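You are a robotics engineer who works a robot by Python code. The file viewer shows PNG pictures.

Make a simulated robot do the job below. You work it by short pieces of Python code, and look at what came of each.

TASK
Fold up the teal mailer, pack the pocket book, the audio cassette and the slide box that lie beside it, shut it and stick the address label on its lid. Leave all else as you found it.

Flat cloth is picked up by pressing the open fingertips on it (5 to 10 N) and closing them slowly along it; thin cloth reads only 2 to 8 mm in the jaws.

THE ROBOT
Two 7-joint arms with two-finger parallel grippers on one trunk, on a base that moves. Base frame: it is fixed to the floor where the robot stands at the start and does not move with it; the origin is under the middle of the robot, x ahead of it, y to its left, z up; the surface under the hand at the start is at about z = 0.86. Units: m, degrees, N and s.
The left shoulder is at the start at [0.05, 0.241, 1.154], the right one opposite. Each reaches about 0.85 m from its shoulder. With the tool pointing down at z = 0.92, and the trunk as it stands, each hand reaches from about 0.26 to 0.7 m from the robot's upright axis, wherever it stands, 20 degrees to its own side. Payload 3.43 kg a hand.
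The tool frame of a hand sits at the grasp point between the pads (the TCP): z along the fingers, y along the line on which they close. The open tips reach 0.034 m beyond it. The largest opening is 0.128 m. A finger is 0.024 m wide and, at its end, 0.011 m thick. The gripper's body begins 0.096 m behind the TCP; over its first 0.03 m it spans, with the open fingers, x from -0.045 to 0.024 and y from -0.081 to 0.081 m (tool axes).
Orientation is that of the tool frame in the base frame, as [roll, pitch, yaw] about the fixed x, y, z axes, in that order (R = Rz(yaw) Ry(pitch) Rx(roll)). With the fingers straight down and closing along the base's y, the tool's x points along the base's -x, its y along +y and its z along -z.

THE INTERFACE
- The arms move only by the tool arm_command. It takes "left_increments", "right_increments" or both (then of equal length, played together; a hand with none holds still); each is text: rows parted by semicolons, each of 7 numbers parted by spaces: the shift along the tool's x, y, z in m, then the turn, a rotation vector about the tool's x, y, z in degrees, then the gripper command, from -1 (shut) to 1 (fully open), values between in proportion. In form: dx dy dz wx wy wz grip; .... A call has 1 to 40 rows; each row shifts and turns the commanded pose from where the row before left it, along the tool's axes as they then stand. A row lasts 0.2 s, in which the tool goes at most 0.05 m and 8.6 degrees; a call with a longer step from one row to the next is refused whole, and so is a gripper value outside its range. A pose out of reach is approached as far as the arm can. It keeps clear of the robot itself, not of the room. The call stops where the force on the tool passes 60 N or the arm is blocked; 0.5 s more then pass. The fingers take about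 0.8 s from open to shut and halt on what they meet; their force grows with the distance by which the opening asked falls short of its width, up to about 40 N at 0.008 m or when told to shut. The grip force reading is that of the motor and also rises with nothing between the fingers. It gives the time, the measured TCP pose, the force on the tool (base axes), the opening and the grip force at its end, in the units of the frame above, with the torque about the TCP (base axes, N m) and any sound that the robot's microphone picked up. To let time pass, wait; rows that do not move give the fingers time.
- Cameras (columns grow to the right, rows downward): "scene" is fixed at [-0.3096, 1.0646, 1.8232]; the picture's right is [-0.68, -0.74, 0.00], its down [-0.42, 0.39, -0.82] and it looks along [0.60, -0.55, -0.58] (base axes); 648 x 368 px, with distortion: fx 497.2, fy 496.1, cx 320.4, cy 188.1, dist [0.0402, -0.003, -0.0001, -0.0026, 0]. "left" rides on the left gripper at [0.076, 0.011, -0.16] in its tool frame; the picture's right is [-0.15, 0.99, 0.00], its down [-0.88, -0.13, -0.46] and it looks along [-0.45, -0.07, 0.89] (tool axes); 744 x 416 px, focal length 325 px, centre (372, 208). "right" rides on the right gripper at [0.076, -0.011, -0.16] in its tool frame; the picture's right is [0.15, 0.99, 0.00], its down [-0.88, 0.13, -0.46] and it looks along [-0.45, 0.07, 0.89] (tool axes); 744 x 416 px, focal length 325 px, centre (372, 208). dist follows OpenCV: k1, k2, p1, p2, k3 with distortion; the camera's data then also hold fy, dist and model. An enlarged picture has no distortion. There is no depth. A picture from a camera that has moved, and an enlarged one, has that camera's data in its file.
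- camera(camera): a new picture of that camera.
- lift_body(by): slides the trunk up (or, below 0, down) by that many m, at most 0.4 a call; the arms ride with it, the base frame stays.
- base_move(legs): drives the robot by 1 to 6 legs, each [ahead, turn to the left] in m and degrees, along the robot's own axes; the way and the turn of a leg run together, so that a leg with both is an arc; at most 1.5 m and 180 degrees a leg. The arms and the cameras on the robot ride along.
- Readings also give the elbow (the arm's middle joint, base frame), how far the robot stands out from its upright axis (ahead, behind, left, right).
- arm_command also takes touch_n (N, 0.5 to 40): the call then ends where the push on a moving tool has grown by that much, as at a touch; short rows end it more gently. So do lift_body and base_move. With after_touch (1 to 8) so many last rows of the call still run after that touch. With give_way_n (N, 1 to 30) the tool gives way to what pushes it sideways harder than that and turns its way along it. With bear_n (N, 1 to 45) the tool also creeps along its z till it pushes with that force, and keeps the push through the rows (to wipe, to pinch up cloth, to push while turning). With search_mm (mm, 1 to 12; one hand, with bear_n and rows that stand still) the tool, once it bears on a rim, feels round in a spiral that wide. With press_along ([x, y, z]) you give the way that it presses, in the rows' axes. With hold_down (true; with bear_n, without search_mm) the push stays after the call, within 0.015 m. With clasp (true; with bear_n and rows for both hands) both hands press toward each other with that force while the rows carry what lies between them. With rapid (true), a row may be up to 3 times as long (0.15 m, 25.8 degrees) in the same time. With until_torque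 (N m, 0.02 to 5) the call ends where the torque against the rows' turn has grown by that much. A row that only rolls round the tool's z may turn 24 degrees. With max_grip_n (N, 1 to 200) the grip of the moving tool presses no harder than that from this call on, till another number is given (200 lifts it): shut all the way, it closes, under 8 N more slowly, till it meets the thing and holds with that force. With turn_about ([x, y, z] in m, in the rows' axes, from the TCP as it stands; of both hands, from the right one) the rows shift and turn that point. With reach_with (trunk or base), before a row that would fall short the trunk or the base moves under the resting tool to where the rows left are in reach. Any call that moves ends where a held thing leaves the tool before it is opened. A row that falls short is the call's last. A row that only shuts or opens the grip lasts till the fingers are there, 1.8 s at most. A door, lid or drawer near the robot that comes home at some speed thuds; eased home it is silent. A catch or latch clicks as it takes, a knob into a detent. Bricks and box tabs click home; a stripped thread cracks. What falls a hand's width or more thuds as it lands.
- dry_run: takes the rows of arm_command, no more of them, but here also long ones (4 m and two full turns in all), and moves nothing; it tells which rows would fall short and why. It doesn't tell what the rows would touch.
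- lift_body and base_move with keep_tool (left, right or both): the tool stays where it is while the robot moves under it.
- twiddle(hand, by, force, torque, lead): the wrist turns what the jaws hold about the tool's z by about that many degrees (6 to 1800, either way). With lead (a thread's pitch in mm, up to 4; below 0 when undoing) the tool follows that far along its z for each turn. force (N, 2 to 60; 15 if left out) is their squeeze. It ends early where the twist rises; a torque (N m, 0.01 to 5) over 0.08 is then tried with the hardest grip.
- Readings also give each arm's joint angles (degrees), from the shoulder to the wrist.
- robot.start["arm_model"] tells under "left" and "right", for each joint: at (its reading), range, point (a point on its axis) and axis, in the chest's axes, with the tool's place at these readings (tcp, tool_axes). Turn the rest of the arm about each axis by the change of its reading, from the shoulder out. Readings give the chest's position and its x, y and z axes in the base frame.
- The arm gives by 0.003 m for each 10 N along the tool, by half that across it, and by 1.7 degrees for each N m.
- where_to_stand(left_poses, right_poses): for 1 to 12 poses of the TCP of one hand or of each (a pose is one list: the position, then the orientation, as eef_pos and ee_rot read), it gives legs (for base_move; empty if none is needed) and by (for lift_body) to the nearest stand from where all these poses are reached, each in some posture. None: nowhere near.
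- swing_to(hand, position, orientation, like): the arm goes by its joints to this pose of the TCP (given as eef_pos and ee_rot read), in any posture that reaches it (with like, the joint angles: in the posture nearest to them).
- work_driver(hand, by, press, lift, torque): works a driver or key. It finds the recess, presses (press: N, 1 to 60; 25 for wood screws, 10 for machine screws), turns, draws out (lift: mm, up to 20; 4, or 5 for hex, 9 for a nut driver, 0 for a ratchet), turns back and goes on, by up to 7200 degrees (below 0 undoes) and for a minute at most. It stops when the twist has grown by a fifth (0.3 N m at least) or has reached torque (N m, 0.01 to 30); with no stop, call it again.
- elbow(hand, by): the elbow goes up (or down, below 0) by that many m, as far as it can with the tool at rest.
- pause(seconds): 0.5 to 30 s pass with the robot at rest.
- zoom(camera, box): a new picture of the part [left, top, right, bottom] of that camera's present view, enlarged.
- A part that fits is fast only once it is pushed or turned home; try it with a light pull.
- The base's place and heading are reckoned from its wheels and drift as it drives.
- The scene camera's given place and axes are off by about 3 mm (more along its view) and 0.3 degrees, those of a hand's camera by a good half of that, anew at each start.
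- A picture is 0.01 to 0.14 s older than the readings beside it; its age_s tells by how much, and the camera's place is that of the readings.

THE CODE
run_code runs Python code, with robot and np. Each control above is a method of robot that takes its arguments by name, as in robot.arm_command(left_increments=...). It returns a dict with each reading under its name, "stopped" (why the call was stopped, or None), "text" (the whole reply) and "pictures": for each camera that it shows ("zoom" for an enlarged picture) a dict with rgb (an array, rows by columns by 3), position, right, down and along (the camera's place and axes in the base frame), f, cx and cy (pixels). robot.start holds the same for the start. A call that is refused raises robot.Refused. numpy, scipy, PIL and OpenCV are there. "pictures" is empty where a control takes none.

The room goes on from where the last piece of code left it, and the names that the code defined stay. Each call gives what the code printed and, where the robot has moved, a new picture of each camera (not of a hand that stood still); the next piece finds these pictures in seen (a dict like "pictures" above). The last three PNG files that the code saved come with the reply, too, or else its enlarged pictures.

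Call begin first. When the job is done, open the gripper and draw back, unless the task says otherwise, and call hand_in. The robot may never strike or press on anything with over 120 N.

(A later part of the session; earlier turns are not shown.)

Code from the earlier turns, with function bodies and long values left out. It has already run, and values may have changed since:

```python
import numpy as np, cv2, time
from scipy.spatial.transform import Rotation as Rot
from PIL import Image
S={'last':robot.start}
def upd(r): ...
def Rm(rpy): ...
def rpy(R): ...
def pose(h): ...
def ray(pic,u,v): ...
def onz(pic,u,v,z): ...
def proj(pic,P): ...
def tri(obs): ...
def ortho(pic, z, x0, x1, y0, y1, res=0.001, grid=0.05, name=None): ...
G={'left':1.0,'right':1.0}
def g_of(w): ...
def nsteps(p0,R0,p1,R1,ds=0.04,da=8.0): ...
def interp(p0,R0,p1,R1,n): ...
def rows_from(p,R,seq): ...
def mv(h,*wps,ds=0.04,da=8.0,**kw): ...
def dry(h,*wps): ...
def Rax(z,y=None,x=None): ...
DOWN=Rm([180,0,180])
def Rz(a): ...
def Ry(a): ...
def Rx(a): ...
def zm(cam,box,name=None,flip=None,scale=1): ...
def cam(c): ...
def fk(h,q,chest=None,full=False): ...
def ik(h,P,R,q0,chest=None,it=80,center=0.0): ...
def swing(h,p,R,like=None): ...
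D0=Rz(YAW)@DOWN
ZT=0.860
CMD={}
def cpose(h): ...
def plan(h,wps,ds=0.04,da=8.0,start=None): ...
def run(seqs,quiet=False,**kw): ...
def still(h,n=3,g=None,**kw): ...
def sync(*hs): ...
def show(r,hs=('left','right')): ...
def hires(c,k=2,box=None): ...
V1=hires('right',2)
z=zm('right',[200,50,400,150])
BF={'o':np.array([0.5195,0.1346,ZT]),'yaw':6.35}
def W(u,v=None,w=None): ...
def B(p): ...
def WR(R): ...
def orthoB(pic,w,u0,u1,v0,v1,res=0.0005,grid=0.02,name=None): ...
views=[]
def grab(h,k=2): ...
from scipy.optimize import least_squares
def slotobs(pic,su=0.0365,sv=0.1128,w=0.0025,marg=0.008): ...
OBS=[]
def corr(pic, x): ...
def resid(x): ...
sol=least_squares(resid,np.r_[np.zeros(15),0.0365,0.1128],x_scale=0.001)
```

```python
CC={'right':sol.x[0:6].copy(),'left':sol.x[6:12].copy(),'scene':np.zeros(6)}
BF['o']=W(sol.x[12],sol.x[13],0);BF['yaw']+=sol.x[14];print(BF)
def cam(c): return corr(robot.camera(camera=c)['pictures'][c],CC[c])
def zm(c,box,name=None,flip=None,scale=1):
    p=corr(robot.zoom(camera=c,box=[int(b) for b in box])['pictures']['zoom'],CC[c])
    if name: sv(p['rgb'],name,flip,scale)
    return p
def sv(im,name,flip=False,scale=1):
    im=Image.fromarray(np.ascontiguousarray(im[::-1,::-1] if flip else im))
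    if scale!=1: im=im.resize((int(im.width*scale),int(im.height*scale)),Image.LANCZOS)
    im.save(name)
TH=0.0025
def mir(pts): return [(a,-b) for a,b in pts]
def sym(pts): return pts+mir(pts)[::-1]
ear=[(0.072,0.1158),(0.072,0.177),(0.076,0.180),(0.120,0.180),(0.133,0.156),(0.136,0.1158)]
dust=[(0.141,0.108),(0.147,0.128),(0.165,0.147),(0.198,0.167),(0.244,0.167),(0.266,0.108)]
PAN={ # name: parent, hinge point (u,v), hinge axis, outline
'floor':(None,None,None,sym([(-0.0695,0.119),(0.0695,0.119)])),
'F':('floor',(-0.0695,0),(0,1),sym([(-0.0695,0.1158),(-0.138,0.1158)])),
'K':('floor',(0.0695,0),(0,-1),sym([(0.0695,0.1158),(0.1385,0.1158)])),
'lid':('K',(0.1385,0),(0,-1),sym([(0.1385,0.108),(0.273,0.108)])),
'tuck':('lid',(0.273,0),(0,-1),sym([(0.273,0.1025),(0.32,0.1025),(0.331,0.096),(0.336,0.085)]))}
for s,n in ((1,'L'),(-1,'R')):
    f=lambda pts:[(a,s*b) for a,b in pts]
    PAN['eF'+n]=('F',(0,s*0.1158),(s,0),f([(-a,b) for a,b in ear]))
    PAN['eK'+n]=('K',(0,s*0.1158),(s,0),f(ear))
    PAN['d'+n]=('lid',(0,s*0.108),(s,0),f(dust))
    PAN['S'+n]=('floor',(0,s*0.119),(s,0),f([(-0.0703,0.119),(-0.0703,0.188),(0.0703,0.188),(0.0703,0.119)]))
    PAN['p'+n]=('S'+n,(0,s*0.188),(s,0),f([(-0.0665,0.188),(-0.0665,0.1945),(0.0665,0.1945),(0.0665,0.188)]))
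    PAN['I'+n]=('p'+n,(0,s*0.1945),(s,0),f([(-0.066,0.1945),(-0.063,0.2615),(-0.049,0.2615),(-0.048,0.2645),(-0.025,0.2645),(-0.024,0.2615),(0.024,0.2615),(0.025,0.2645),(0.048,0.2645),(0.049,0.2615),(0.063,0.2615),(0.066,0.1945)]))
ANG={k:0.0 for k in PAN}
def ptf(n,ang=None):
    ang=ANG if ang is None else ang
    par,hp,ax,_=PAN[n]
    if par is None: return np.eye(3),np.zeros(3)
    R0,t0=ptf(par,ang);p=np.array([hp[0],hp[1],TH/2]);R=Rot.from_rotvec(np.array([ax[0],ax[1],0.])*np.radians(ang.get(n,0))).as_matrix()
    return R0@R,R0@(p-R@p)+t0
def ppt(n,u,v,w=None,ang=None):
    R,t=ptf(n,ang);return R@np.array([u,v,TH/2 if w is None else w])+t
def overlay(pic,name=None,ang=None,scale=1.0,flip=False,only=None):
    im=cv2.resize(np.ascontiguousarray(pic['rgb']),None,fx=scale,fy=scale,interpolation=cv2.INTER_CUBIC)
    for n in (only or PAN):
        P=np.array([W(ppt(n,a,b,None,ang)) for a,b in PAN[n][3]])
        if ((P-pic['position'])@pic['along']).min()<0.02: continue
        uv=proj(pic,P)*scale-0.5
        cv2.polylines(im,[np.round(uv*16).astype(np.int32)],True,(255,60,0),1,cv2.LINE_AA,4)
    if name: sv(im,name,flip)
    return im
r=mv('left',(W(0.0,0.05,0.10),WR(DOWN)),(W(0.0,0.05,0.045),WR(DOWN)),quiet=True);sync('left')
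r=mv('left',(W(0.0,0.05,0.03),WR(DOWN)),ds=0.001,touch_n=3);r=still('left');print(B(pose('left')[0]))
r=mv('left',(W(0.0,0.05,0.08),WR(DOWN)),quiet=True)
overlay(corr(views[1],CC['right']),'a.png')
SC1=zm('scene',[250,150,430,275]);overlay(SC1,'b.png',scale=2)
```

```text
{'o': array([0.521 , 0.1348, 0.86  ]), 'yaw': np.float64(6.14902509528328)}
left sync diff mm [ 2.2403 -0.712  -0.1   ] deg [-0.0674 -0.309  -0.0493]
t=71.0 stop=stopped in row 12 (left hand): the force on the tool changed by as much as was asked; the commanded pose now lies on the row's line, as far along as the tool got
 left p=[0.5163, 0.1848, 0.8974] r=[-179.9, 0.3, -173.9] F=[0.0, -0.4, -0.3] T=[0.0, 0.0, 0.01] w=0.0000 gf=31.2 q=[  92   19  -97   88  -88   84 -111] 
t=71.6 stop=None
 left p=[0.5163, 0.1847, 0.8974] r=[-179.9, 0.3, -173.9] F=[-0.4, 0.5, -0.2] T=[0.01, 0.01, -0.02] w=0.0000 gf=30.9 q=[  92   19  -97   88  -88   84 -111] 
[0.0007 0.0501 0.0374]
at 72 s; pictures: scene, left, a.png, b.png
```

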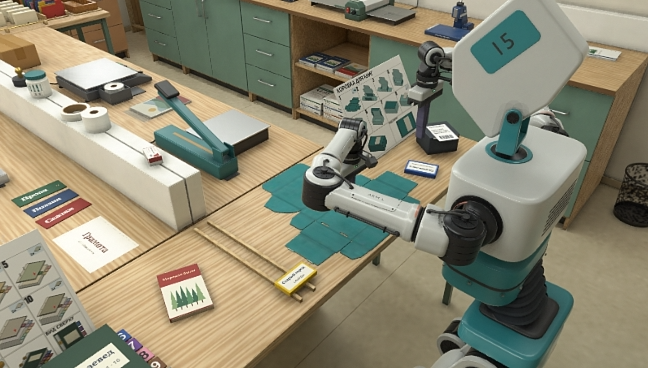

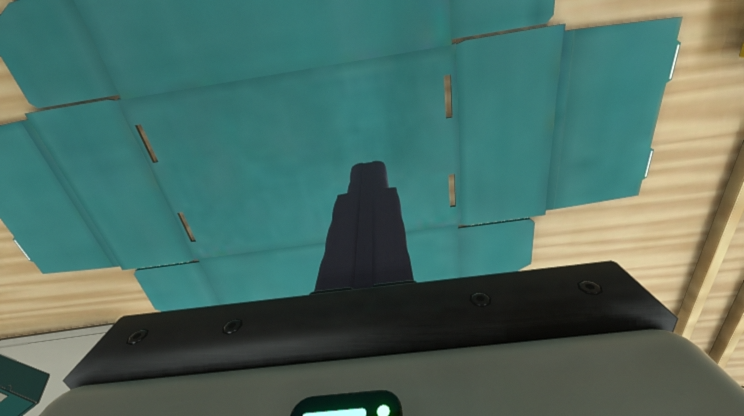

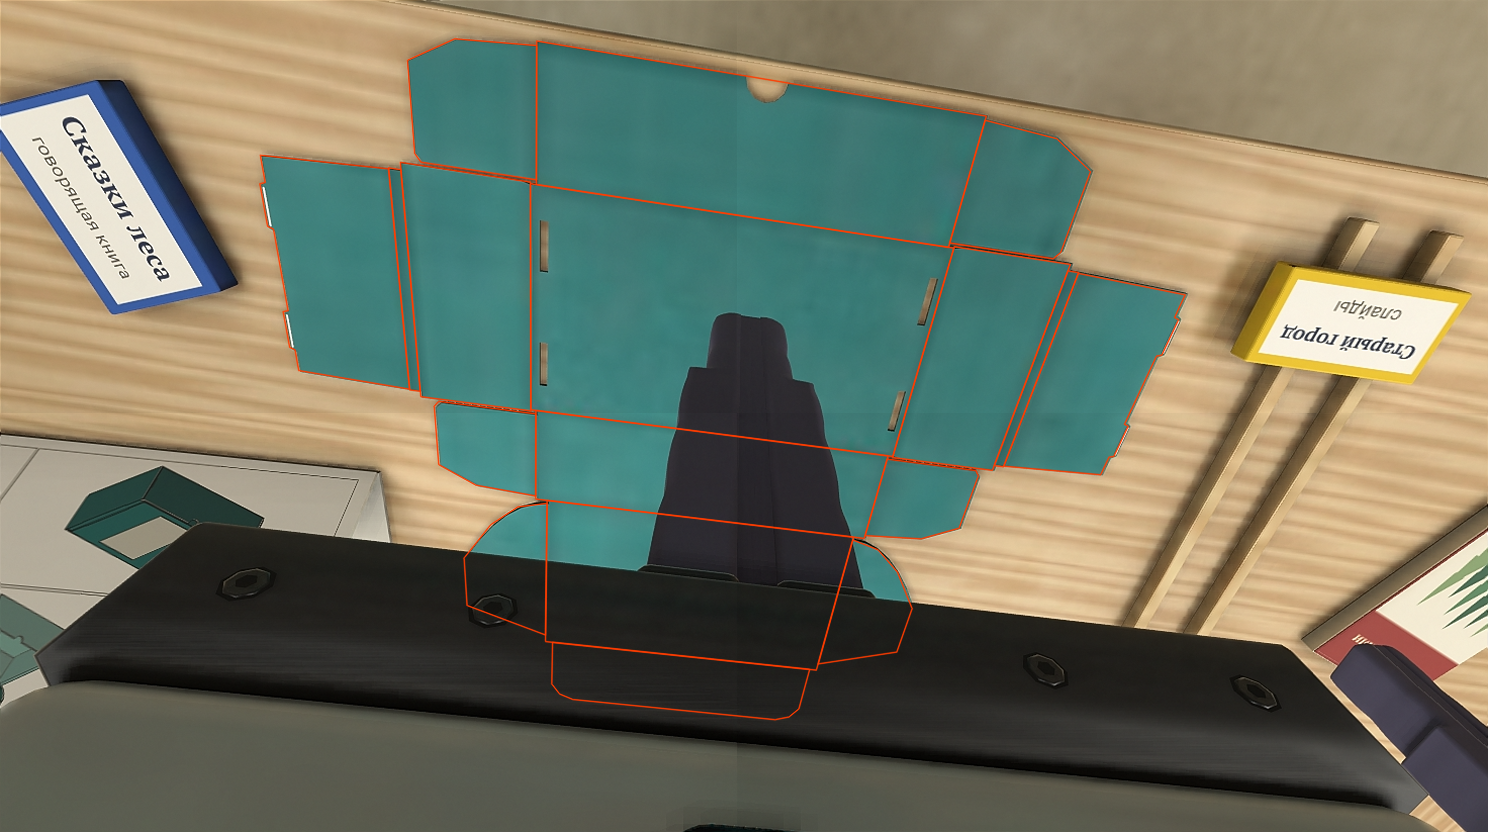

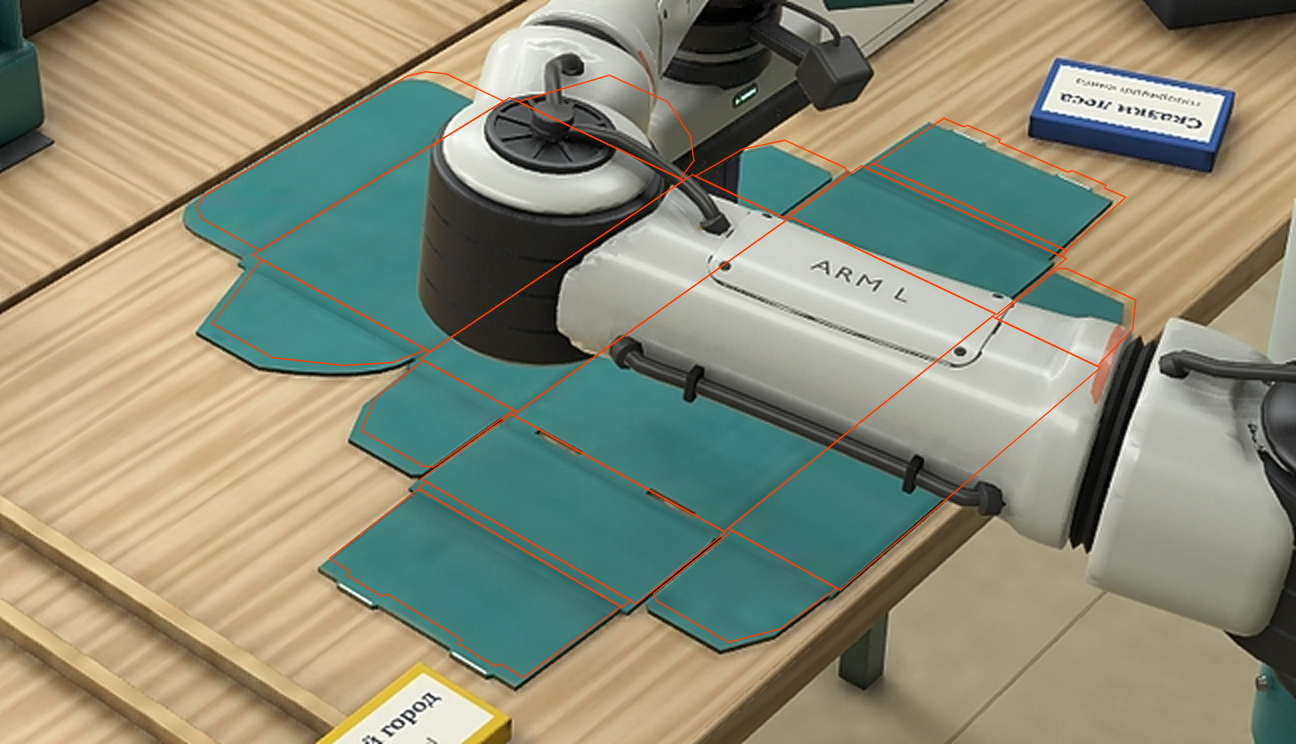

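```python
TH=0.003
pts=[((0.063,0.2615),(319,569)),((-0.063,0.2615),(515,684)),((0.244,0.167),(197,331)),((0.120,0.180),(349,438)),((-0.120,0.180),(722,650)),((-0.063,-0.2615),(1113,200)),((0.063,-0.2615),(930,122)),((0.120,-0.180),(771,144))]
def rs(x):
    p=corr(SC1,x);return np.r_[np.concatenate([proj(p,W(a,b,0.003))[0]*2-np.array(o) for (a,b),o in pts])/1.5,x[:3]/0.007,x[3:]/0.007]
s2=least_squares(rs,np.zeros(6),x_scale=0.001);print(s2.x,s2.fun);CC['scene']=s2.x
# fingertip geometry helpers (closed or open jaws)
def tipcorners(wd=0.0):
    return np.array([[x,y,0.034] for x in (-0.012,0.012) for y in (-wd/2-0.011,-wd/2,wd/2,wd/2+0.011)])
def low(R,wd=0.0): return -(tipcorners(wd)@R.T)[:,2].min()
def T(pB,RB,pt=(0,0,0.034)):
    # tool point pt at blank-frame position pB, orientation RB in the blank frame
    return (W(np.array(pB,float)-RB@np.array(pt,float)),WR(RB))
def tipB(h,pt=(0,0,0.034)):
    p,R=pose(h);return B(p+R@np.array(pt,float))
def FB(h): return np.array(S['last'][h+'_force'])@Rz(BF['yaw'])
RL=Rx(-35)@DOWN;print(RL)
r=mv('left',T((0.02,0.04,0.03),RL),T((0.02,0.04,0.016),RL));sync('left')
dry('right',T((-0.16,-0.05,0.05),DOWN),T((-0.152,-0.05,0.0),DOWN),T((-0.12,-0.05,0.05),DOWN),T((-0.08,-0.05,0.06),DOWN),T((-0.04,-0.05,0.04),Ry(-20)@DOWN))
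```

```text
[ 0.0022  0.0085  0.0058 -0.0066 -0.0011  0.0057] [-0.2677 -1.126   0.0292  1.2742  0.8242  0.4357  0.0629  0.1782 -0.9186 -0.6916  0.1397 -0.1809  0.15   -0.2508  0.0543  0.3458  0.3205  1.2151  0.8294
 -0.937  -0.1513  0.8083]
[[-1.      0.      0.    ]
 [ 0.      0.8192 -0.5736]
 [-0.     -0.5736 -0.8192]]
t=74.0 stop=None
 left p=[0.5337, 0.1958, 0.9037] r=[-145.0, -0.3, -173.7] F=[0.1, -0.2, 0.1] T=[-0.01, 0.01, 0.01] w=0.0000 gf=31.3 q=[  77   39  -82   92  -77   63 -134] 
left sync diff mm [-1.0269 -0.0013 -0.0512] deg [0.1771 0.2205 0.1506]
every row is in reach
at 75 s; pictures: scene, left
```

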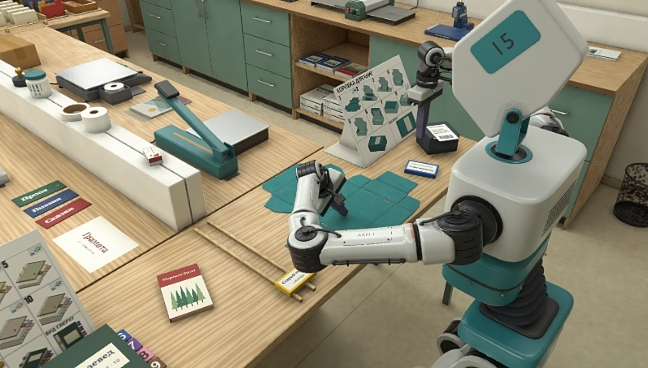

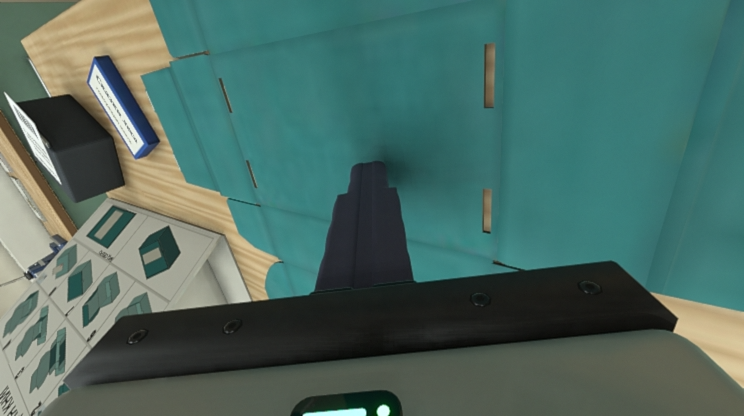

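```python
r=mv('left',T((0.03,0.02,0.04),RL),(*T((0.053,0.01,0.03),DOWN),1.0),T((0.053,0.01,0.008),DOWN),quiet=True);sync('left')
r=mv('left',T((0.053,0.01,-0.002),DOWN),ds=0.001,touch_n=3,quiet=True)
r=still('left',10,bear_n=22,hold_down=True);print(tipB('left'))
r=mv('right',T((-0.16,-0.15,0.12),DOWN),T((-0.16,-0.035,0.05),DOWN),T((-0.158,-0.035,0.008),DOWN));sync('right');print(tipB('right'));show(S['last'])
```

```text
left sync diff mm [ 0.9606  0.9807 -0.6   ] deg [ 0.0105 -0.0994 -0.249 ]
t=79.4 stop=stopped in row 8 (left hand): the force on the tool changed by as much as was asked; the commanded pose now lies on the row's line, as far along as the tool got
 left p=[0.5731, 0.1506, 0.8972] r=[-180.0, 0.1, -173.6] F=[0.2, 0.1, 0.5] T=[-0.03, 0.02, 0.02] w=0.1281 gf=0.1 q=[  91    7  -97   66  -86   84 -121] 
t=81.5 stop=None
 left p=[0.573, 0.1506, 0.897] r=[-180.0, 0.2, -173.6] F=[-2.8, 2.3, 22.2] T=[0.08, 0.16, -0.04] w=0.1281 gf=0.2 q=[  91    7  -97   66  -87   84 -121] 
[0.0535 0.0101 0.003 ]
t=84.8 stop=None
 right p=[0.3688, 0.0838, 0.9021] r=[-179.9, 0.1, -173.6] F=[-0.4, -0.1, 0.1] T=[0.0, 0.02, 0.01] w=0.0000 gf=31.2 q=[ 96  20 -99 119 -89  81 -82] 
right sync diff mm [0.8265 0.7231 0.1   ] deg [-0.0885 -0.1103  0.2509]
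[-0.157  -0.0344  0.0081]
t=85.5 stop=None
 left p=[0.573, 0.1506, 0.897] r=[-180.0, 0.2, -173.6] F=[-3.1, 3.0, 21.9] T=[0.09, 0.15, -0.02] w=0.1281 gf=0.1 q=[  91    7  -97   66  -87   84 -121]
 right p=[0.3685, 0.0838, 0.9021] r=[-179.9, 0.1, -173.6] F=[0.7, 0.4, 0.2] T=[-0.01, 0.05, 0.01] w=0.0000 gf=30.9 q=[ 96  20 -99 119 -89  81 -82]
at 86 s; pictures: scene, right, left
```

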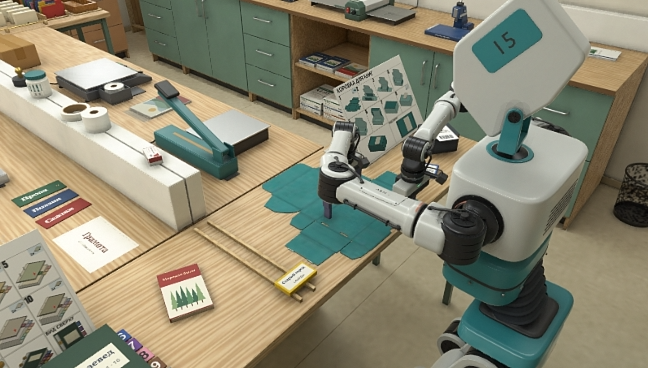

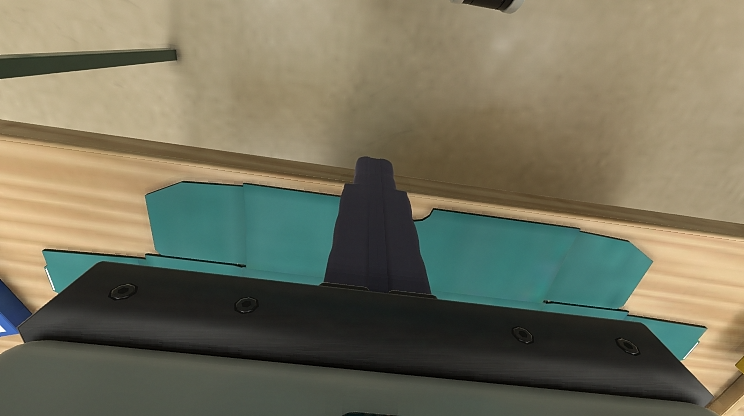

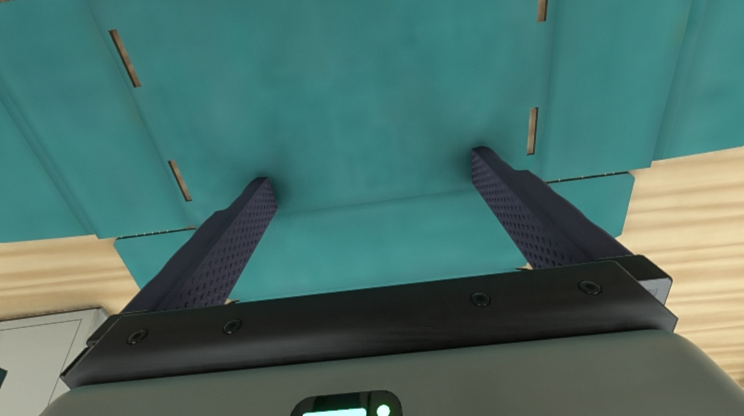

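```python
def rel(h,dB,ds=0.001,**kw):
    p,R=cpose(h);return mv(h,(p+Rz(BF['yaw'])@np.array(dB,float),R),ds=ds,**kw)
def st(h,n=3):
    r=still(h,n,quiet=True);print(h,'tip',tipB(h),'F',FB(h).round(1),'T',r[h+'_torque'],'w',r[h+'_gripper_width']);return r
r=rel('right',[0.002,0,-0.004],quiet=True)
r=rel('right',[0,0,-0.007],ds=0.0005,touch_n=2,quiet=True);st('right')
r=rel('right',[0,0,0.0002],quiet=True);st('right')
r=rel('right',[0.010,0,0],ds=0.0005,touch_n=3,quiet=True);st('right')
```

```text
t=89.6 stop=stopped in row 11 (right hand): the force on the tool changed by as much as was asked; the commanded pose now lies on the row's line, as far along as the tool got
 right p=[0.3688, 0.0829, 0.8937] r=[-179.9, 0.1, -173.6] F=[0.4, -0.7, 1.6] T=[0.03, 0.02, -0.06] w=0.0000 gf=31.2 q=[  96   20 -101  119  -89   80  -82] 
right tip [-0.1568 -0.0354 -0.0003] F [-1.5  0.5  0.3] T [-0.02, 0.05, 0.01] w 0.0
right tip [-0.1568 -0.0354 -0.0003] F [-1.2 -0.9 -0.4] T [-0.04, 0.02, -0.01] w 0.0
t=95.0 stop=stopped in row 16 (right hand): the force on the tool changed by as much as was asked; the commanded pose now lies on the row's line, as far along as the tool got
 right p=[0.3767, 0.0844, 0.8949] r=[-179.9, 0.1, -173.6] F=[-1.6, -1.0, 1.0] T=[-0.02, 0.02, -0.02] w=0.0000 gf=31.3 q=[  96   20 -101  118  -89   80  -84] 
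right tip [-0.1488 -0.0347  0.0009] F [-1.4  0.8  0.2] T [-0.06, 0.06, 0.0] w 0.0
at 96 s; pictures: scene, right
```

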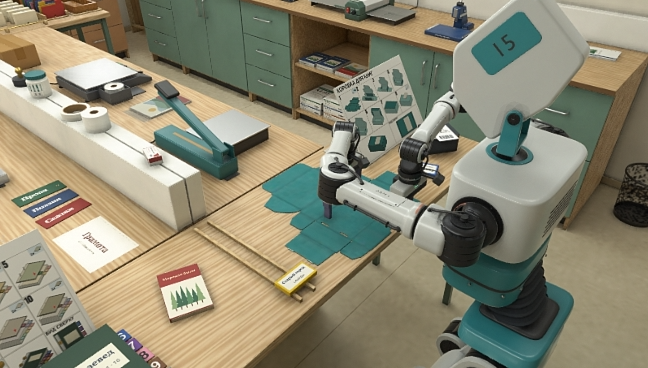

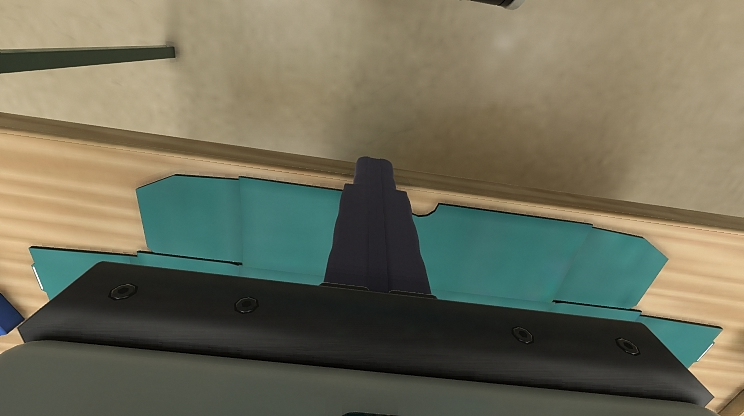

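```python
CMD['right']=pose('right')
r=rel('right',[0,0,-0.0007],quiet=True)
r=rel('right',[0.0015,0,0],quiet=True);st('right')
def arcseq(h,cen,axis,a0,a1,step=2.5,turn=0.0,pt=(0,0,0.034),dr=0.0):
    # carry tool point pt round the axis (blank frame) through cen; the tool turns by the share 'turn'
    p,R=cpose(h);P=p+R@np.array(pt,float);c=W(cen);ax=Rz(BF['yaw'])@np.array(axis,float)
    n=max(1,int(np.ceil(abs(a1-a0)/step)));seq=[]
    d=P-c;al=ax*(d@ax);rad=d-al;r0=np.linalg.norm(rad)
    for k in range(1,n+1):
        a=np.radians(a1-a0)*k/n
        Pk=c+al+Rot.from_rotvec(ax*a).apply(rad)*(r0+dr*k/n)/r0;Rk=Rot.from_rotvec(ax*a*turn).as_matrix()@R
        seq.append((Pk-Rk@np.array(pt,float),Rk,G[h]))
    return seq
PTF=(-0.011,0,0.032)
for a in (0,5,10):
    r=run({'right':arcseq('right',(-0.0695,0,0.0015),(0,1,0),a,a+5,step=1.5,pt=PTF)},quiet=True);st('right')
```

```text
right tip [-0.1487 -0.0347  0.0009] F [-3.  -0.1  1.4] T [0.02, 0.07, -0.02] w 0.0
right tip [-0.1466 -0.035   0.0051] F [-0.3  0.4 -0.1] T [0.02, 0.01, 0.01] w 0.0
right tip [-0.147  -0.0355  0.0105] F [-0.2  0.3 -0.4] T [0.0, 0.03, -0.01] w 0.0
right tip [-0.1456 -0.0351  0.0175] F [ 0.3 -0.3 -0.4] T [0.0, -0.01, 0.03] w 0.0
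at 103 s; pictures: scene, right
```

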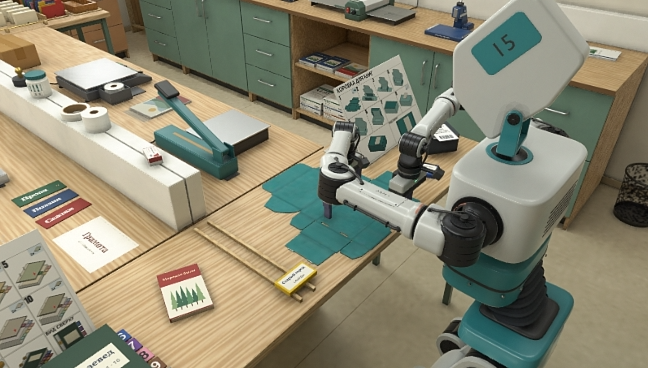

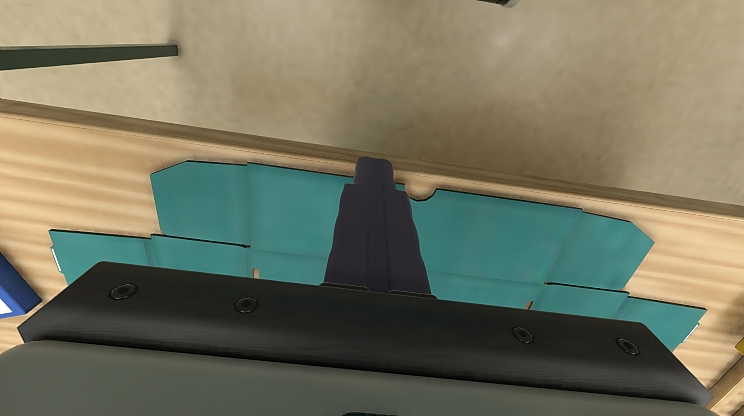

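```python
r=mv('right',T((-0.155,-0.035,0.012),DOWN),T((-0.153,-0.035,0.003),DOWN),quiet=True);sync('right')
r=rel('right',[0,0,-0.007],ds=0.0005,touch_n=2,quiet=True);st('right');CMD['right']=pose('right')
r=rel('right',[0,0,-0.0005],quiet=True);st('right')
for i in range(12):
    r=rel('right',[0.001,0,0],quiet=True);st('right')
    if FB('right')[0]<-8: break
for i in range(5):
    r=rel('right',[0,0,0.001],quiet=True);st('right')
```

```text
right sync diff mm [ 0.7552 -1.6125  0.4   ] deg [-0.0786 -0.2093 -0.3492]
t=106.3 stop=stopped in row 8 (right hand): the force on the tool changed by as much as was asked; the commanded pose now lies on the row's line, as far along as the tool got
 right p=[0.3728, 0.0839, 0.8942] r=[-179.9, 0.2, -174.2] F=[0.2, 0.7, 1.5] T=[0.02, 0.04, 0.01] w=0.0000 gf=31.3 q=[  96   20 -101  118  -89   80  -82] 
right tip [-0.1527 -0.0348  0.0002] F [-1.1 -0.8  0. ] T [-0.02, 0.03, 0.05] w 0.0
right tip [-0.1527 -0.0348  0.0002] F [ 0.  -0.7  1.3] T [0.01, 0.02, 0.03] w 0.0
right tip [-0.1529 -0.0356 -0.0008] F [0.1 0.3 0.5] T [0.04, 0.0, 0.01] w 0.0
right tip [-0.1513 -0.0347  0.    ] F [-0.2 -0.6  0.3] T [-0.02, 0.05, -0.02] w 0.0
right tip [-0.1494 -0.0352 -0.0001] F [-1.3 -0.3  0.1] T [0.03, 0.01, 0.03] w 0.0
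right tip [-0.1494 -0.0352 -0.0001] F [-0.2 -0.2  2.9] T [-0.02, 0.05, 0.05] w 0.0
right tip [-0.1491 -0.0352 -0.0001] F [-3.5 -0.8  3.7] T [-0.06, 0.07, -0.01] w 0.0
right tip [-0.149  -0.0355  0.0001] F [-2.3 -0.4  2.8] T [-0.01, 0.1, 0.05] w 0.0
right tip [-0.1485 -0.0355  0.0001] F [-5.9  0.4  4.4] T [-0.01, 0.13, -0.03] w 0.0
right tip [-0.1486 -0.0355  0.0001] F [-6.4 -0.6  3.1] T [0.0, 0.19, -0.02] w 0.0
right tip [-0.1499 -0.0347  0.0005] F [-8.5 -0.2  4.9] T [0.0, 0.23, 0.01] w 0.0
right tip [-0.1496 -0.0349  0.0005] F [-8.2 -0.4  1.4] T [0.01, 0.27, 0.01] w 0.0
right tip [-0.1488 -0.0352  0.0016] F [-6.8 -1.   0.1] T [-0.05, 0.18, -0.01] w 0.0
right tip [-0.1488 -0.0352  0.0016] F [-5.6  0.6  0.5] T [-0.02, 0.22, -0.01] w 0.0
right tip [-0.1479 -0.0367  0.0035] F [-6.  -0.3 -0.9] T [-0.08, 0.28, 0.0] w 0.0
right tip [-0.1475 -0.0361  0.0039] F [-6.  -0.4 -1.2] T [-0.02, 0.18, -0.02] w 0.0
at 125 s; pictures: scene, right
```

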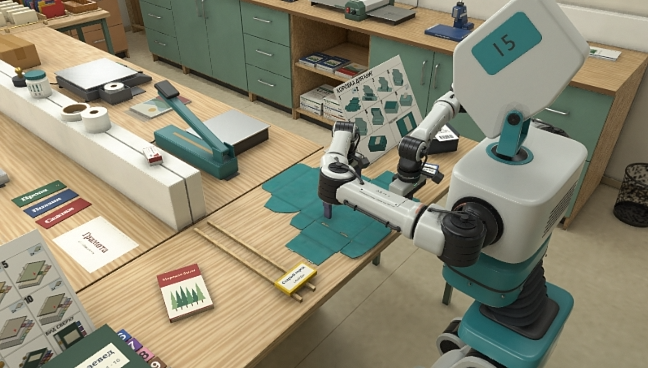

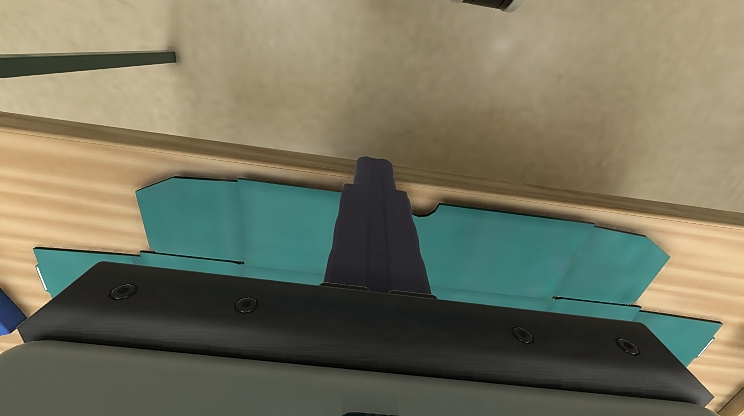

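```python
def follow(h,cen,axis,total,pt,step=4,Fr=6.0,turn=0.0,gain=0.00025,lost=1.0):
    ax=np.array(axis,float);a=0;dr=0
    while a<total-1e-6:
        s=min(step,total-a)
        seq=arcseq(h,cen,axis,0,s,step=2,pt=pt,turn=turn,dr=dr);seq+=[seq[-1]]*3
        r=run({h:seq},quiet=True);a+=s
        d=tipB(h,pt)-np.array(cen);d-=ax*(d@ax);er=d/np.linalg.norm(d);et=np.cross(ax,er);F=FB(h)
        fr,ft=F@er,-F@et
        print('a=%.0f elev=%.1f r=%.4f Frad=%.1f Ftan=%.1f'%(a,np.degrees(np.arctan2(d[2],np.linalg.norm(d[:2]))),np.linalg.norm(d),fr,ft),'tip',tipB(h))
        if r['stopped'] or (lost and np.linalg.norm(F)<lost): print('lost or stopped');return False
        dr=float(np.clip((fr-Fr)*gain,-0.001,0.0015)) if Fr is not None else 0
    return True
follow('right',(-0.0695,0,0.0015),(0,1,0),32,PTF)
```

```text
a=4 elev=7.0 r=0.0644 Frad=-0.2 Ftan=0.1 tip [-0.1444 -0.0351  0.0073]
lost or stopped
at 126 s; pictures: scene, right
```

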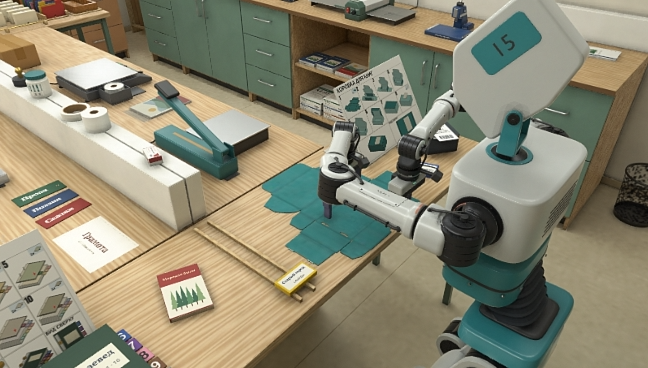

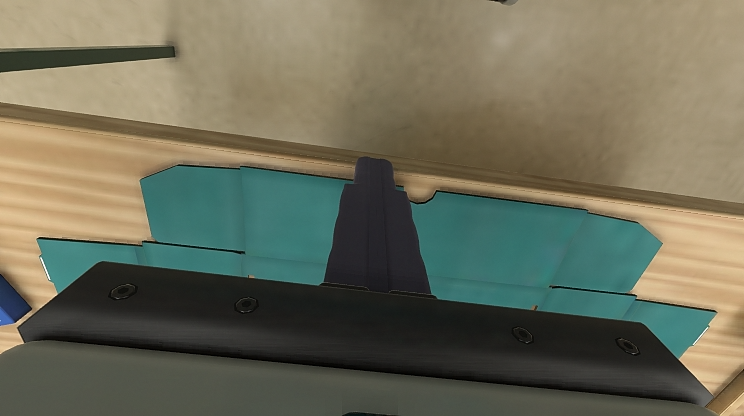

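```python
r=mv('right',T((-0.155,-0.035,0.012),DOWN),T((-0.154,-0.035,0.003),DOWN),quiet=True);sync('right')
r=rel('right',[0,0,-0.007],ds=0.0005,touch_n=2,quiet=True);st('right');CMD['right']=pose('right')
r=rel('right',[0.004,0,-0.0005],quiet=True);st('right')
for i in range(10):
    r=rel('right',[0.0015,0,0],quiet=True);st('right')
    if FB('right')[0]<-13: break
print('left',tipB('left'),FB('left'))
follow('right',(-0.0695,0,0.0015),(0,1,0),30,PTF,step=2.5,Fr=14)
print('left',tipB('left'),FB('left'))
```

```text
right sync diff mm [-0.6505 -1.3054 -0.9   ] deg [0.0994 0.0109 0.251 ]
t=129.6 stop=stopped in row 9 (right hand): the force on the tool changed by as much as was asked; the commanded pose now lies on the row's line, as far along as the tool got
 right p=[0.3718, 0.0829, 0.8934] r=[179.9, -0.1, -173.6] F=[-2.0, 0.4, 1.2] T=[-0.01, 0.02, -0.02] w=0.0000 gf=31.6 q=[  96   20 -100  119  -89   80  -83] 
right tip [-0.1543 -0.0359 -0.0006] F [0.3 0.9 0.3] T [0.03, -0.02, 0.02] w 0.0
right tip [-0.1513 -0.0354  0.0006] F [-0.4 -0.6  1. ] T [0.01, -0.01, 0.02] w 0.0
right tip [-0.1504 -0.0354 -0.0001] F [-1.1 -0.3  1.2] T [-0.05, 0.01, 0.02] w 0.0
right tip [-0.1472 -0.0348 -0.0003] F [-1.5  0.4  1.1] T [0.0, 0.03, 0.02] w 0.0
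right tip [-0.1471 -0.0348 -0.0002] F [-4.6 -1.   2.4] T [-0.04, 0.13, -0.01] w 0.0
right tip [-0.1481 -0.0358 -0.0002] F [-7.4 -0.1  2.5] T [-0.04, 0.27, -0.02] w 0.0
right tip [-0.1482 -0.0359 -0.0002] F [-9.3 -1.2  2.1] T [-0.01, 0.25, -0.03] w 0.0
right tip [-0.148  -0.036  -0.0002] F [-11.1  -0.7   2.6] T [-0.09, 0.33, -0.02] w 0.0
right tip [-0.1471 -0.0361 -0.0007] F [-13.7  -1.5   5.7] T [-0.07, 0.35, 0.0] w 0.0
left [0.0549 0.0092 0.0023] [ 3.0975  1.6779 21.2   ]
a=2 elev=1.6 r=0.0656 Frad=11.0 Ftan=1.2 tip [-0.1461 -0.0367  0.0016]
a=5 elev=3.6 r=0.0640 Frad=11.8 Ftan=1.6 tip [-0.1444 -0.0364  0.0038]
a=8 elev=6.1 r=0.0651 Frad=12.9 Ftan=2.5 tip [-0.1453 -0.0363  0.0067]
a=10 elev=10.0 r=0.0570 Frad=-0.4 Ftan=1.2 tip [-0.1366 -0.0349  0.0094]
a=12 elev=11.7 r=0.0574 Frad=0.2 Ftan=-0.4 tip [-0.1367 -0.0353  0.0112]
lost or stopped
left [0.057  0.0105 0.003 ] [ 3.1755  1.4683 22.    ]
at 147 s; pictures: scene, right
```

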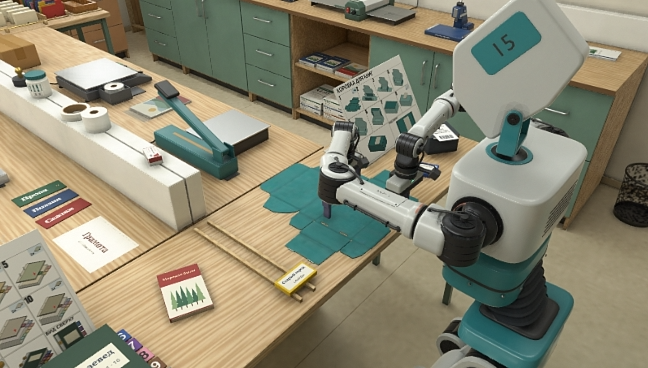

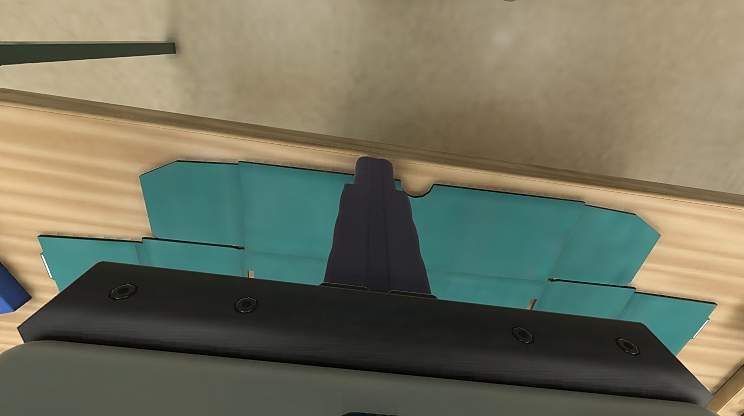

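```python
r=mv('right',T((-0.14,-0.035,0.05),DOWN),T((-0.10,-0.22,0.12),DOWN),quiet=True)
p,R=pose('left');CMD['left']=None
r=mv('left',(p+Rz(BF['yaw'])@np.array([-0.038,0,0]),R),ds=0.003,bear_n=14)
print(tipB('left'),FB('left'))
p,R=pose('left')
r=mv('left',(p+[0,0,0.03],R),ds=0.01,quiet=True);sync('left')
def fitslots(pic,apply=True,marg=0.008):
    o=slotobs(pic,0.0363,0.112,0.003,marg)
    A=np.array([[a*0.0363,b*0.112] for a,b in o]);M=np.array([m for m,_ in o.values()])
    print({k:np.round(v[0]*1000,1).tolist() for k,v in o.items()})
    if len(A)<2: print('too few');return None
    a=A-A.mean(0);m=M-M.mean(0);th=np.degrees(np.arctan2((a[:,0]*m[:,1]-a[:,1]*m[:,0]).sum(),(a*m).sum()))
    t=M.mean(0)-Rz(th)[:2,:2]@A.mean(0);print('shift',t,'turn',th)
    if apply: BF['o']=W(t[0],t[1],0);BF['yaw']+=th;print(BF)
    return t,th
BF0=dict(BF)
p=hires('right',2);orthoB(p,0.003,-0.2,0.15,-0.3,0.3,0.0005,name='a.png')
```

```text
t=151.4 stop=None
 left p=[0.5387, 0.1468, 0.8983] r=[180.0, 0.6, -173.7] F=[6.1, 0.6, 13.4] T=[0.07, -0.01, -0.08] w=0.1279 gf=0.1 q=[  92   11  -97   78  -87   84 -113] 
[0.0192 0.01   0.0043] [ 6.1292 -0.0569 13.4   ]
left sync diff mm [ -3.3   1.2 -10. ] deg [-0.0762  0.6958 -0.1   ]
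at 153 s; pictures: scene, right, left, a.png
```

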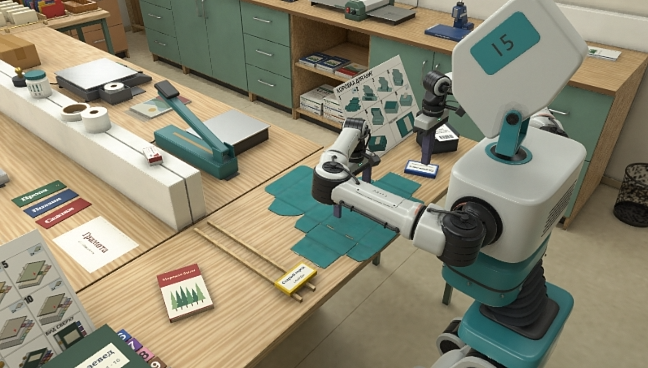

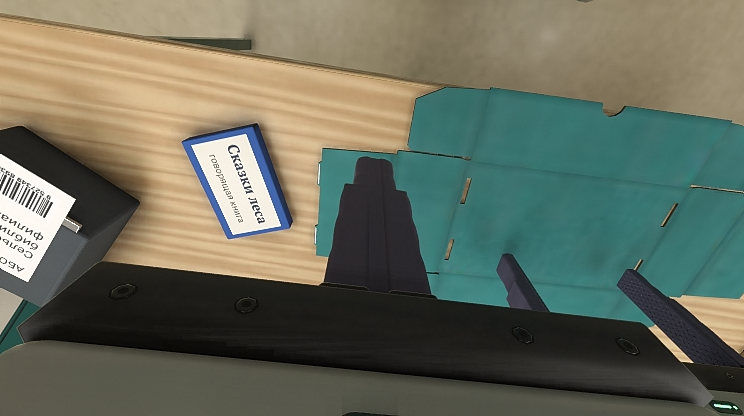

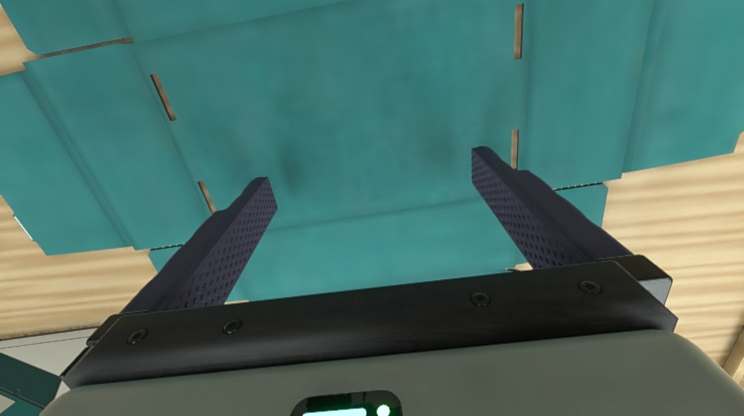

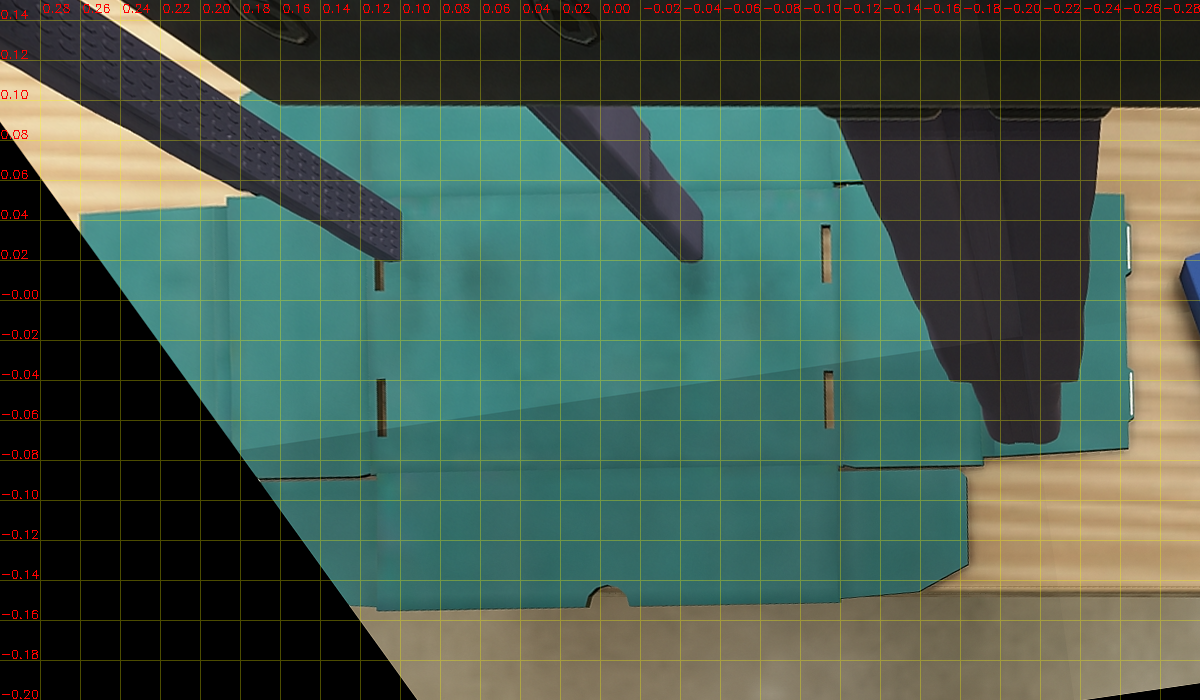

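```python
BF['o']=W(-0.015,-0.002,0);BF['yaw']+=0.9
fitslots(p)
def press(h,uv,RB=DOWN,N=22,h0=0.012,via=None):
    wd=S['last'][h+'_gripper_width'];z=TH+low(RB,wd)+(RB@np.array([0,0,0.034]))[2]
    wps=(via or [])+[T((uv[0],uv[1],z+h0),RB)]
    mv(h,*wps,quiet=True);sync(h)
    r=rel(h,[0,0,-h0-0.006],ds=0.0015,touch_n=3,quiet=True)
    r=still(h,10,bear_n=N,hold_down=True,press_along=[float(x) for x in RB.T@np.array([0,0,-1.])],quiet=True);print(h,'holds at',tipB(h),FB(h))
def release(h,up=0.04):
    p,R=pose(h);CMD[h]=None
    mv(h,(p+[0,0,up+0.007],R),ds=0.008,quiet=True);run({h:[(*cpose(h),G[h])]*3},quiet=True);CMD[h]=pose(h)
_show=show
def run(seqs,quiet=False,**kw):
    n=max(len(s) for s in seqs.values())
    for h in seqs: seqs[h]=list(seqs[h])+[seqs[h][-1]]*(n-len(seqs[h]))
    for i in range(0,n,40):
        a={};stt={}
        for h in seqs:
            a[h+'_increments']=rows_from(*cpose(h),seqs[h][i:i+40]); stt[h]=seqs[h][min(i+39,n-1)]
        r=upd(robot.arm_command(**a,**kw))
        oor='out of reach' in r['text']
        bad=bool(r['stopped']) or oor or any(k in kw for k in ('bear_n','give_way_n'))
        for h in seqs:
            G[h]=stt[h][2]; CMD[h]=None if bad else stt[h][:2]
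        if r['stopped'] or oor: break
    touched=bool(r['stopped']) and 'as much as was asked' in r['stopped']
    known=('time:','left_','right_','trunk travel','robot x','stands out','chest','left joints allow','right joints allow','stopped in')
    ex=[l for l in r['text'].split('\n') if l.strip() and not l.startswith(known)]
    if (not quiet) or (r['stopped'] and not touched) or oor: show(r,tuple(seqs))
    elif ex: print('  >>',' | '.join(ex))
    if touched and quiet: print('  (touch)')
    if oor and STRICT[0]: raise RuntimeError('out of reach')
    return r
STRICT=[True]
press('left',(0.053,0.0),N=10)
q0=tipB('left');pl=hires('left',2);fitslots(pl,False)
p_,R=pose('left')
r=mv('left',(p_+Rz(BF['yaw'])@np.array([-0.024,0,0]),R),ds=0.002,bear_n=10,quiet=True)
print(tipB('left')-q0,FB('left'))
release('left',0.02)
p=hires('right',2);orthoB(p,0.003,-0.2,0.15,-0.3,0.3,0.0005,name='a.png')
```

```text
{(-1, -1): [-36.5, -111.7], (-1, 1): [-37.1, 112.0], (1, -1): [36.3, -111.5]}
shift [-0.0005  0.0003] turn 0.18301815934844895
{'o': array([0.5058, 0.1314, 0.86  ]), 'yaw': np.float64(7.232043254631729)}
left sync diff mm [-1.0018  0.0931  1.    ] deg [ 0.    -0.    -0.032]
  (touch)
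left holds at [ 0.0535 -0.0022  0.0032] [-0.8898  1.7257 11.3   ]
{(-1, -1): [-38.1, -112.4], (1, -1): [34.3, -112.3], (1, 1): [34.3, 110.2]}
shift [-0.0019 -0.0008] turn -0.022128049329531205
[-0.0233  0.0024  0.0005] [ 3.6957 -0.2674  9.3   ]
at 165 s; pictures: scene, left, a.png
```

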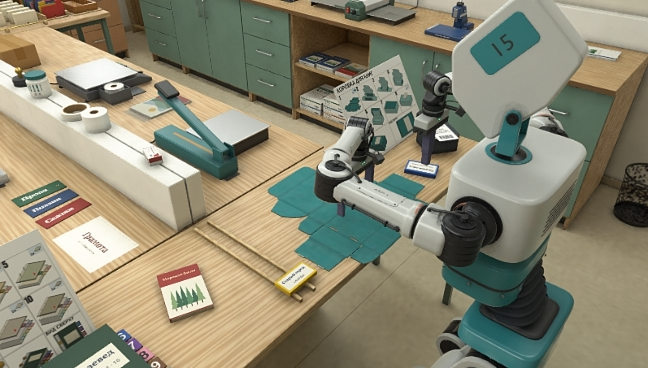

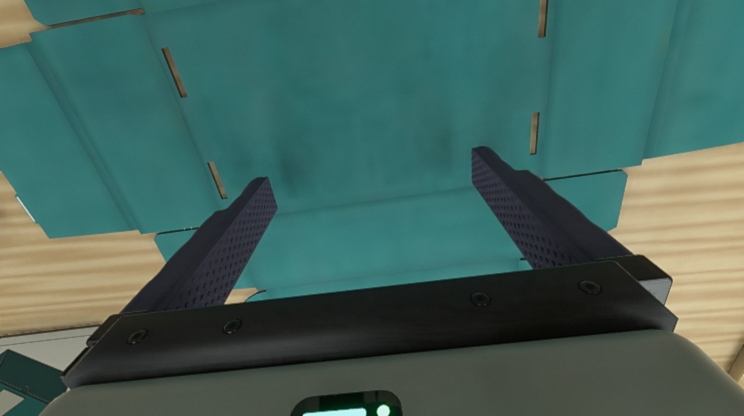

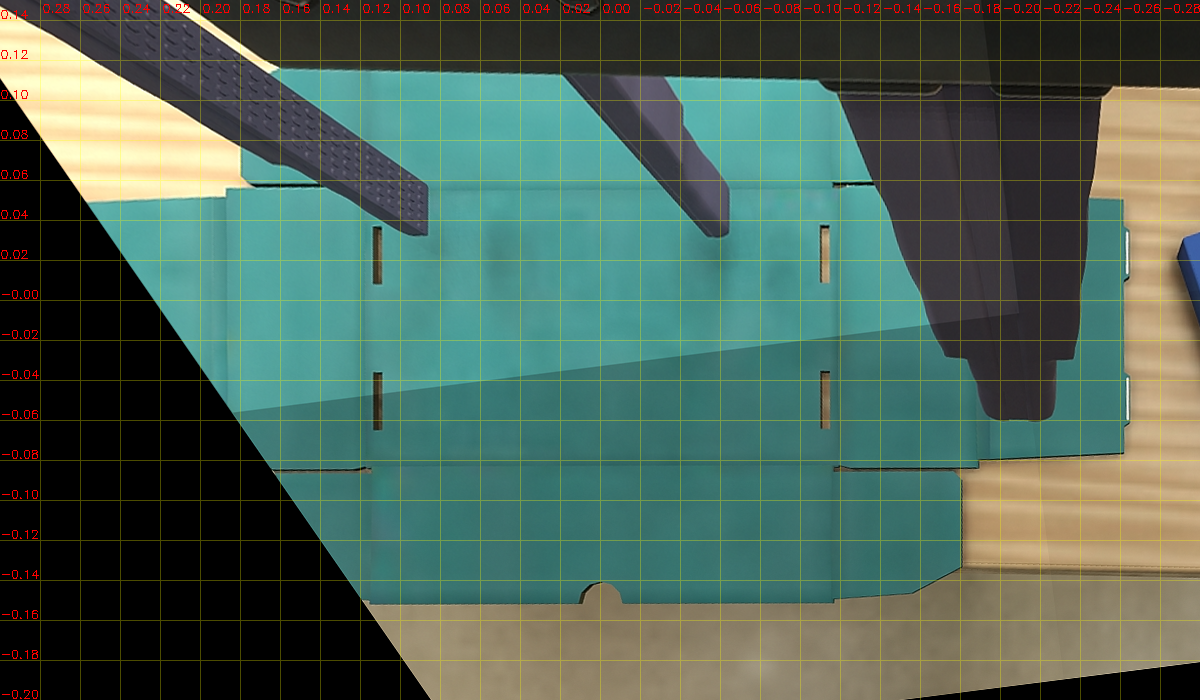

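```python
BF['o']=W(-0.0135,-0.001,0);fitslots(p)
print('table edge u',B(BF0['o']+Rz(BF0['yaw'])@np.array([-0.1475,-0.04,0])))
press('left',(0.053,0.0),N=22)
def dry(h,*wps):
    p,R=cpose(h);seq=[]
    for w in wps:
        p1=p if w[0] is None else np.array(w[0],float); R1=R if len(w)<2 or w[1] is None else w[1]
        seq.append((p1,R1,G[h]));p,R=p1,R1
    r=robot.dry_run(**{h+'_increments':rows_from(*cpose(h),seq)}); print(r['text']); return r
for ph,rl in ((20,0),(30,0),(40,0),(30,30),(40,40)):
    RB=Ry(-ph)@Rx(rl)@DOWN
    print(ph,rl,RB[:,2]);dry('right',T((-0.15,-0.05,0.05),RB,(-0.012,0,0.014)),T((-0.142,-0.05,0.0),RB,(-0.012,0,0.014)))
```

```text
{(-1, -1): [-36.3, -111.4], (-1, 1): [-37.2, 112.3], (1, -1): [36.5, -111.2], (1, 1): [35.9, 112.4]}
shift [-0.0003  0.0005] turn 0.18590491032110332
{'o': array([0.4922, 0.1292, 0.86  ]), 'yaw': np.float64(7.417948164952833)}
table edge u [-0.1191 -0.0349  0.    ]
left sync diff mm [-0.8545  0.443   0.5   ] deg [-0.0132  0.0991  0.2821]
  (touch)
left holds at [ 0.0525 -0.0002  0.0033] [-2.2297  3.0131 23.    ]
20 0 [ 0.342   0.     -0.9397]
right hand would fall short: row 2 (row 2: the arm would meet the robot's body; short by 0.031 m and 0.0 degrees; another posture of the arm reaches the last pose; with reach_with the robot looks for a place from which the rows are in reach)
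30 0 [ 0.5    0.    -0.866]
right hand would fall short: row 1, 2 (row 1: joint 4 at its end (1 is at the shoulder); short by 0.064 m and 9.0 degrees; no clear posture reaches the last pose from here; it does with the base -0.1 m ahead and 0.0 to the left; it does with the tool turned by [-11.0, 9.0, -5.0] degrees about the base axes; with reach_with the robot looks for a place from which the rows are in reach)
40 0 [ 0.6428  0.     -0.766 ]
right hand would fall short: row 1, 2 (row 1: joint 4 at its end (1 is at the shoulder); short by 0.104 m and 19.0 degrees; no clear posture reaches the last pose from here; it does with the base -0.1 m ahead and 0.0 to the left; it does with the tool turned by [-19.0, 19.0, -14.0] degrees about the base axes; with reach_with the robot looks for a place from which the rows are in reach)
30 30 [ 0.433  0.5   -0.75 ]
right hand would fall short: row 1, 2 (row 1: joint 4 at its end (1 is at the shoulder); short by 0.095 m and 19.0 degrees; no clear posture reaches the last pose from here; it does with the base -0.1 m ahead and 0.0 to the left; it does with the tool turned by [-5.0, 12.0, 7.0] degrees about the base axes; with reach_with the robot looks for a place from which the rows are in reach)
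40 40 [ 0.4924  0.6428 -0.5868]
right hand would fall short: row 1, 2 (row 1: joint 4 at its end (1 is at the shoulder); short by 0.114 m and 30.0 degrees; the last pose is in reach with the trunk moved by 0.05 m; with reach_with the robot looks for a place from which the rows are in reach)
at 171 s; pictures: scene, left
```

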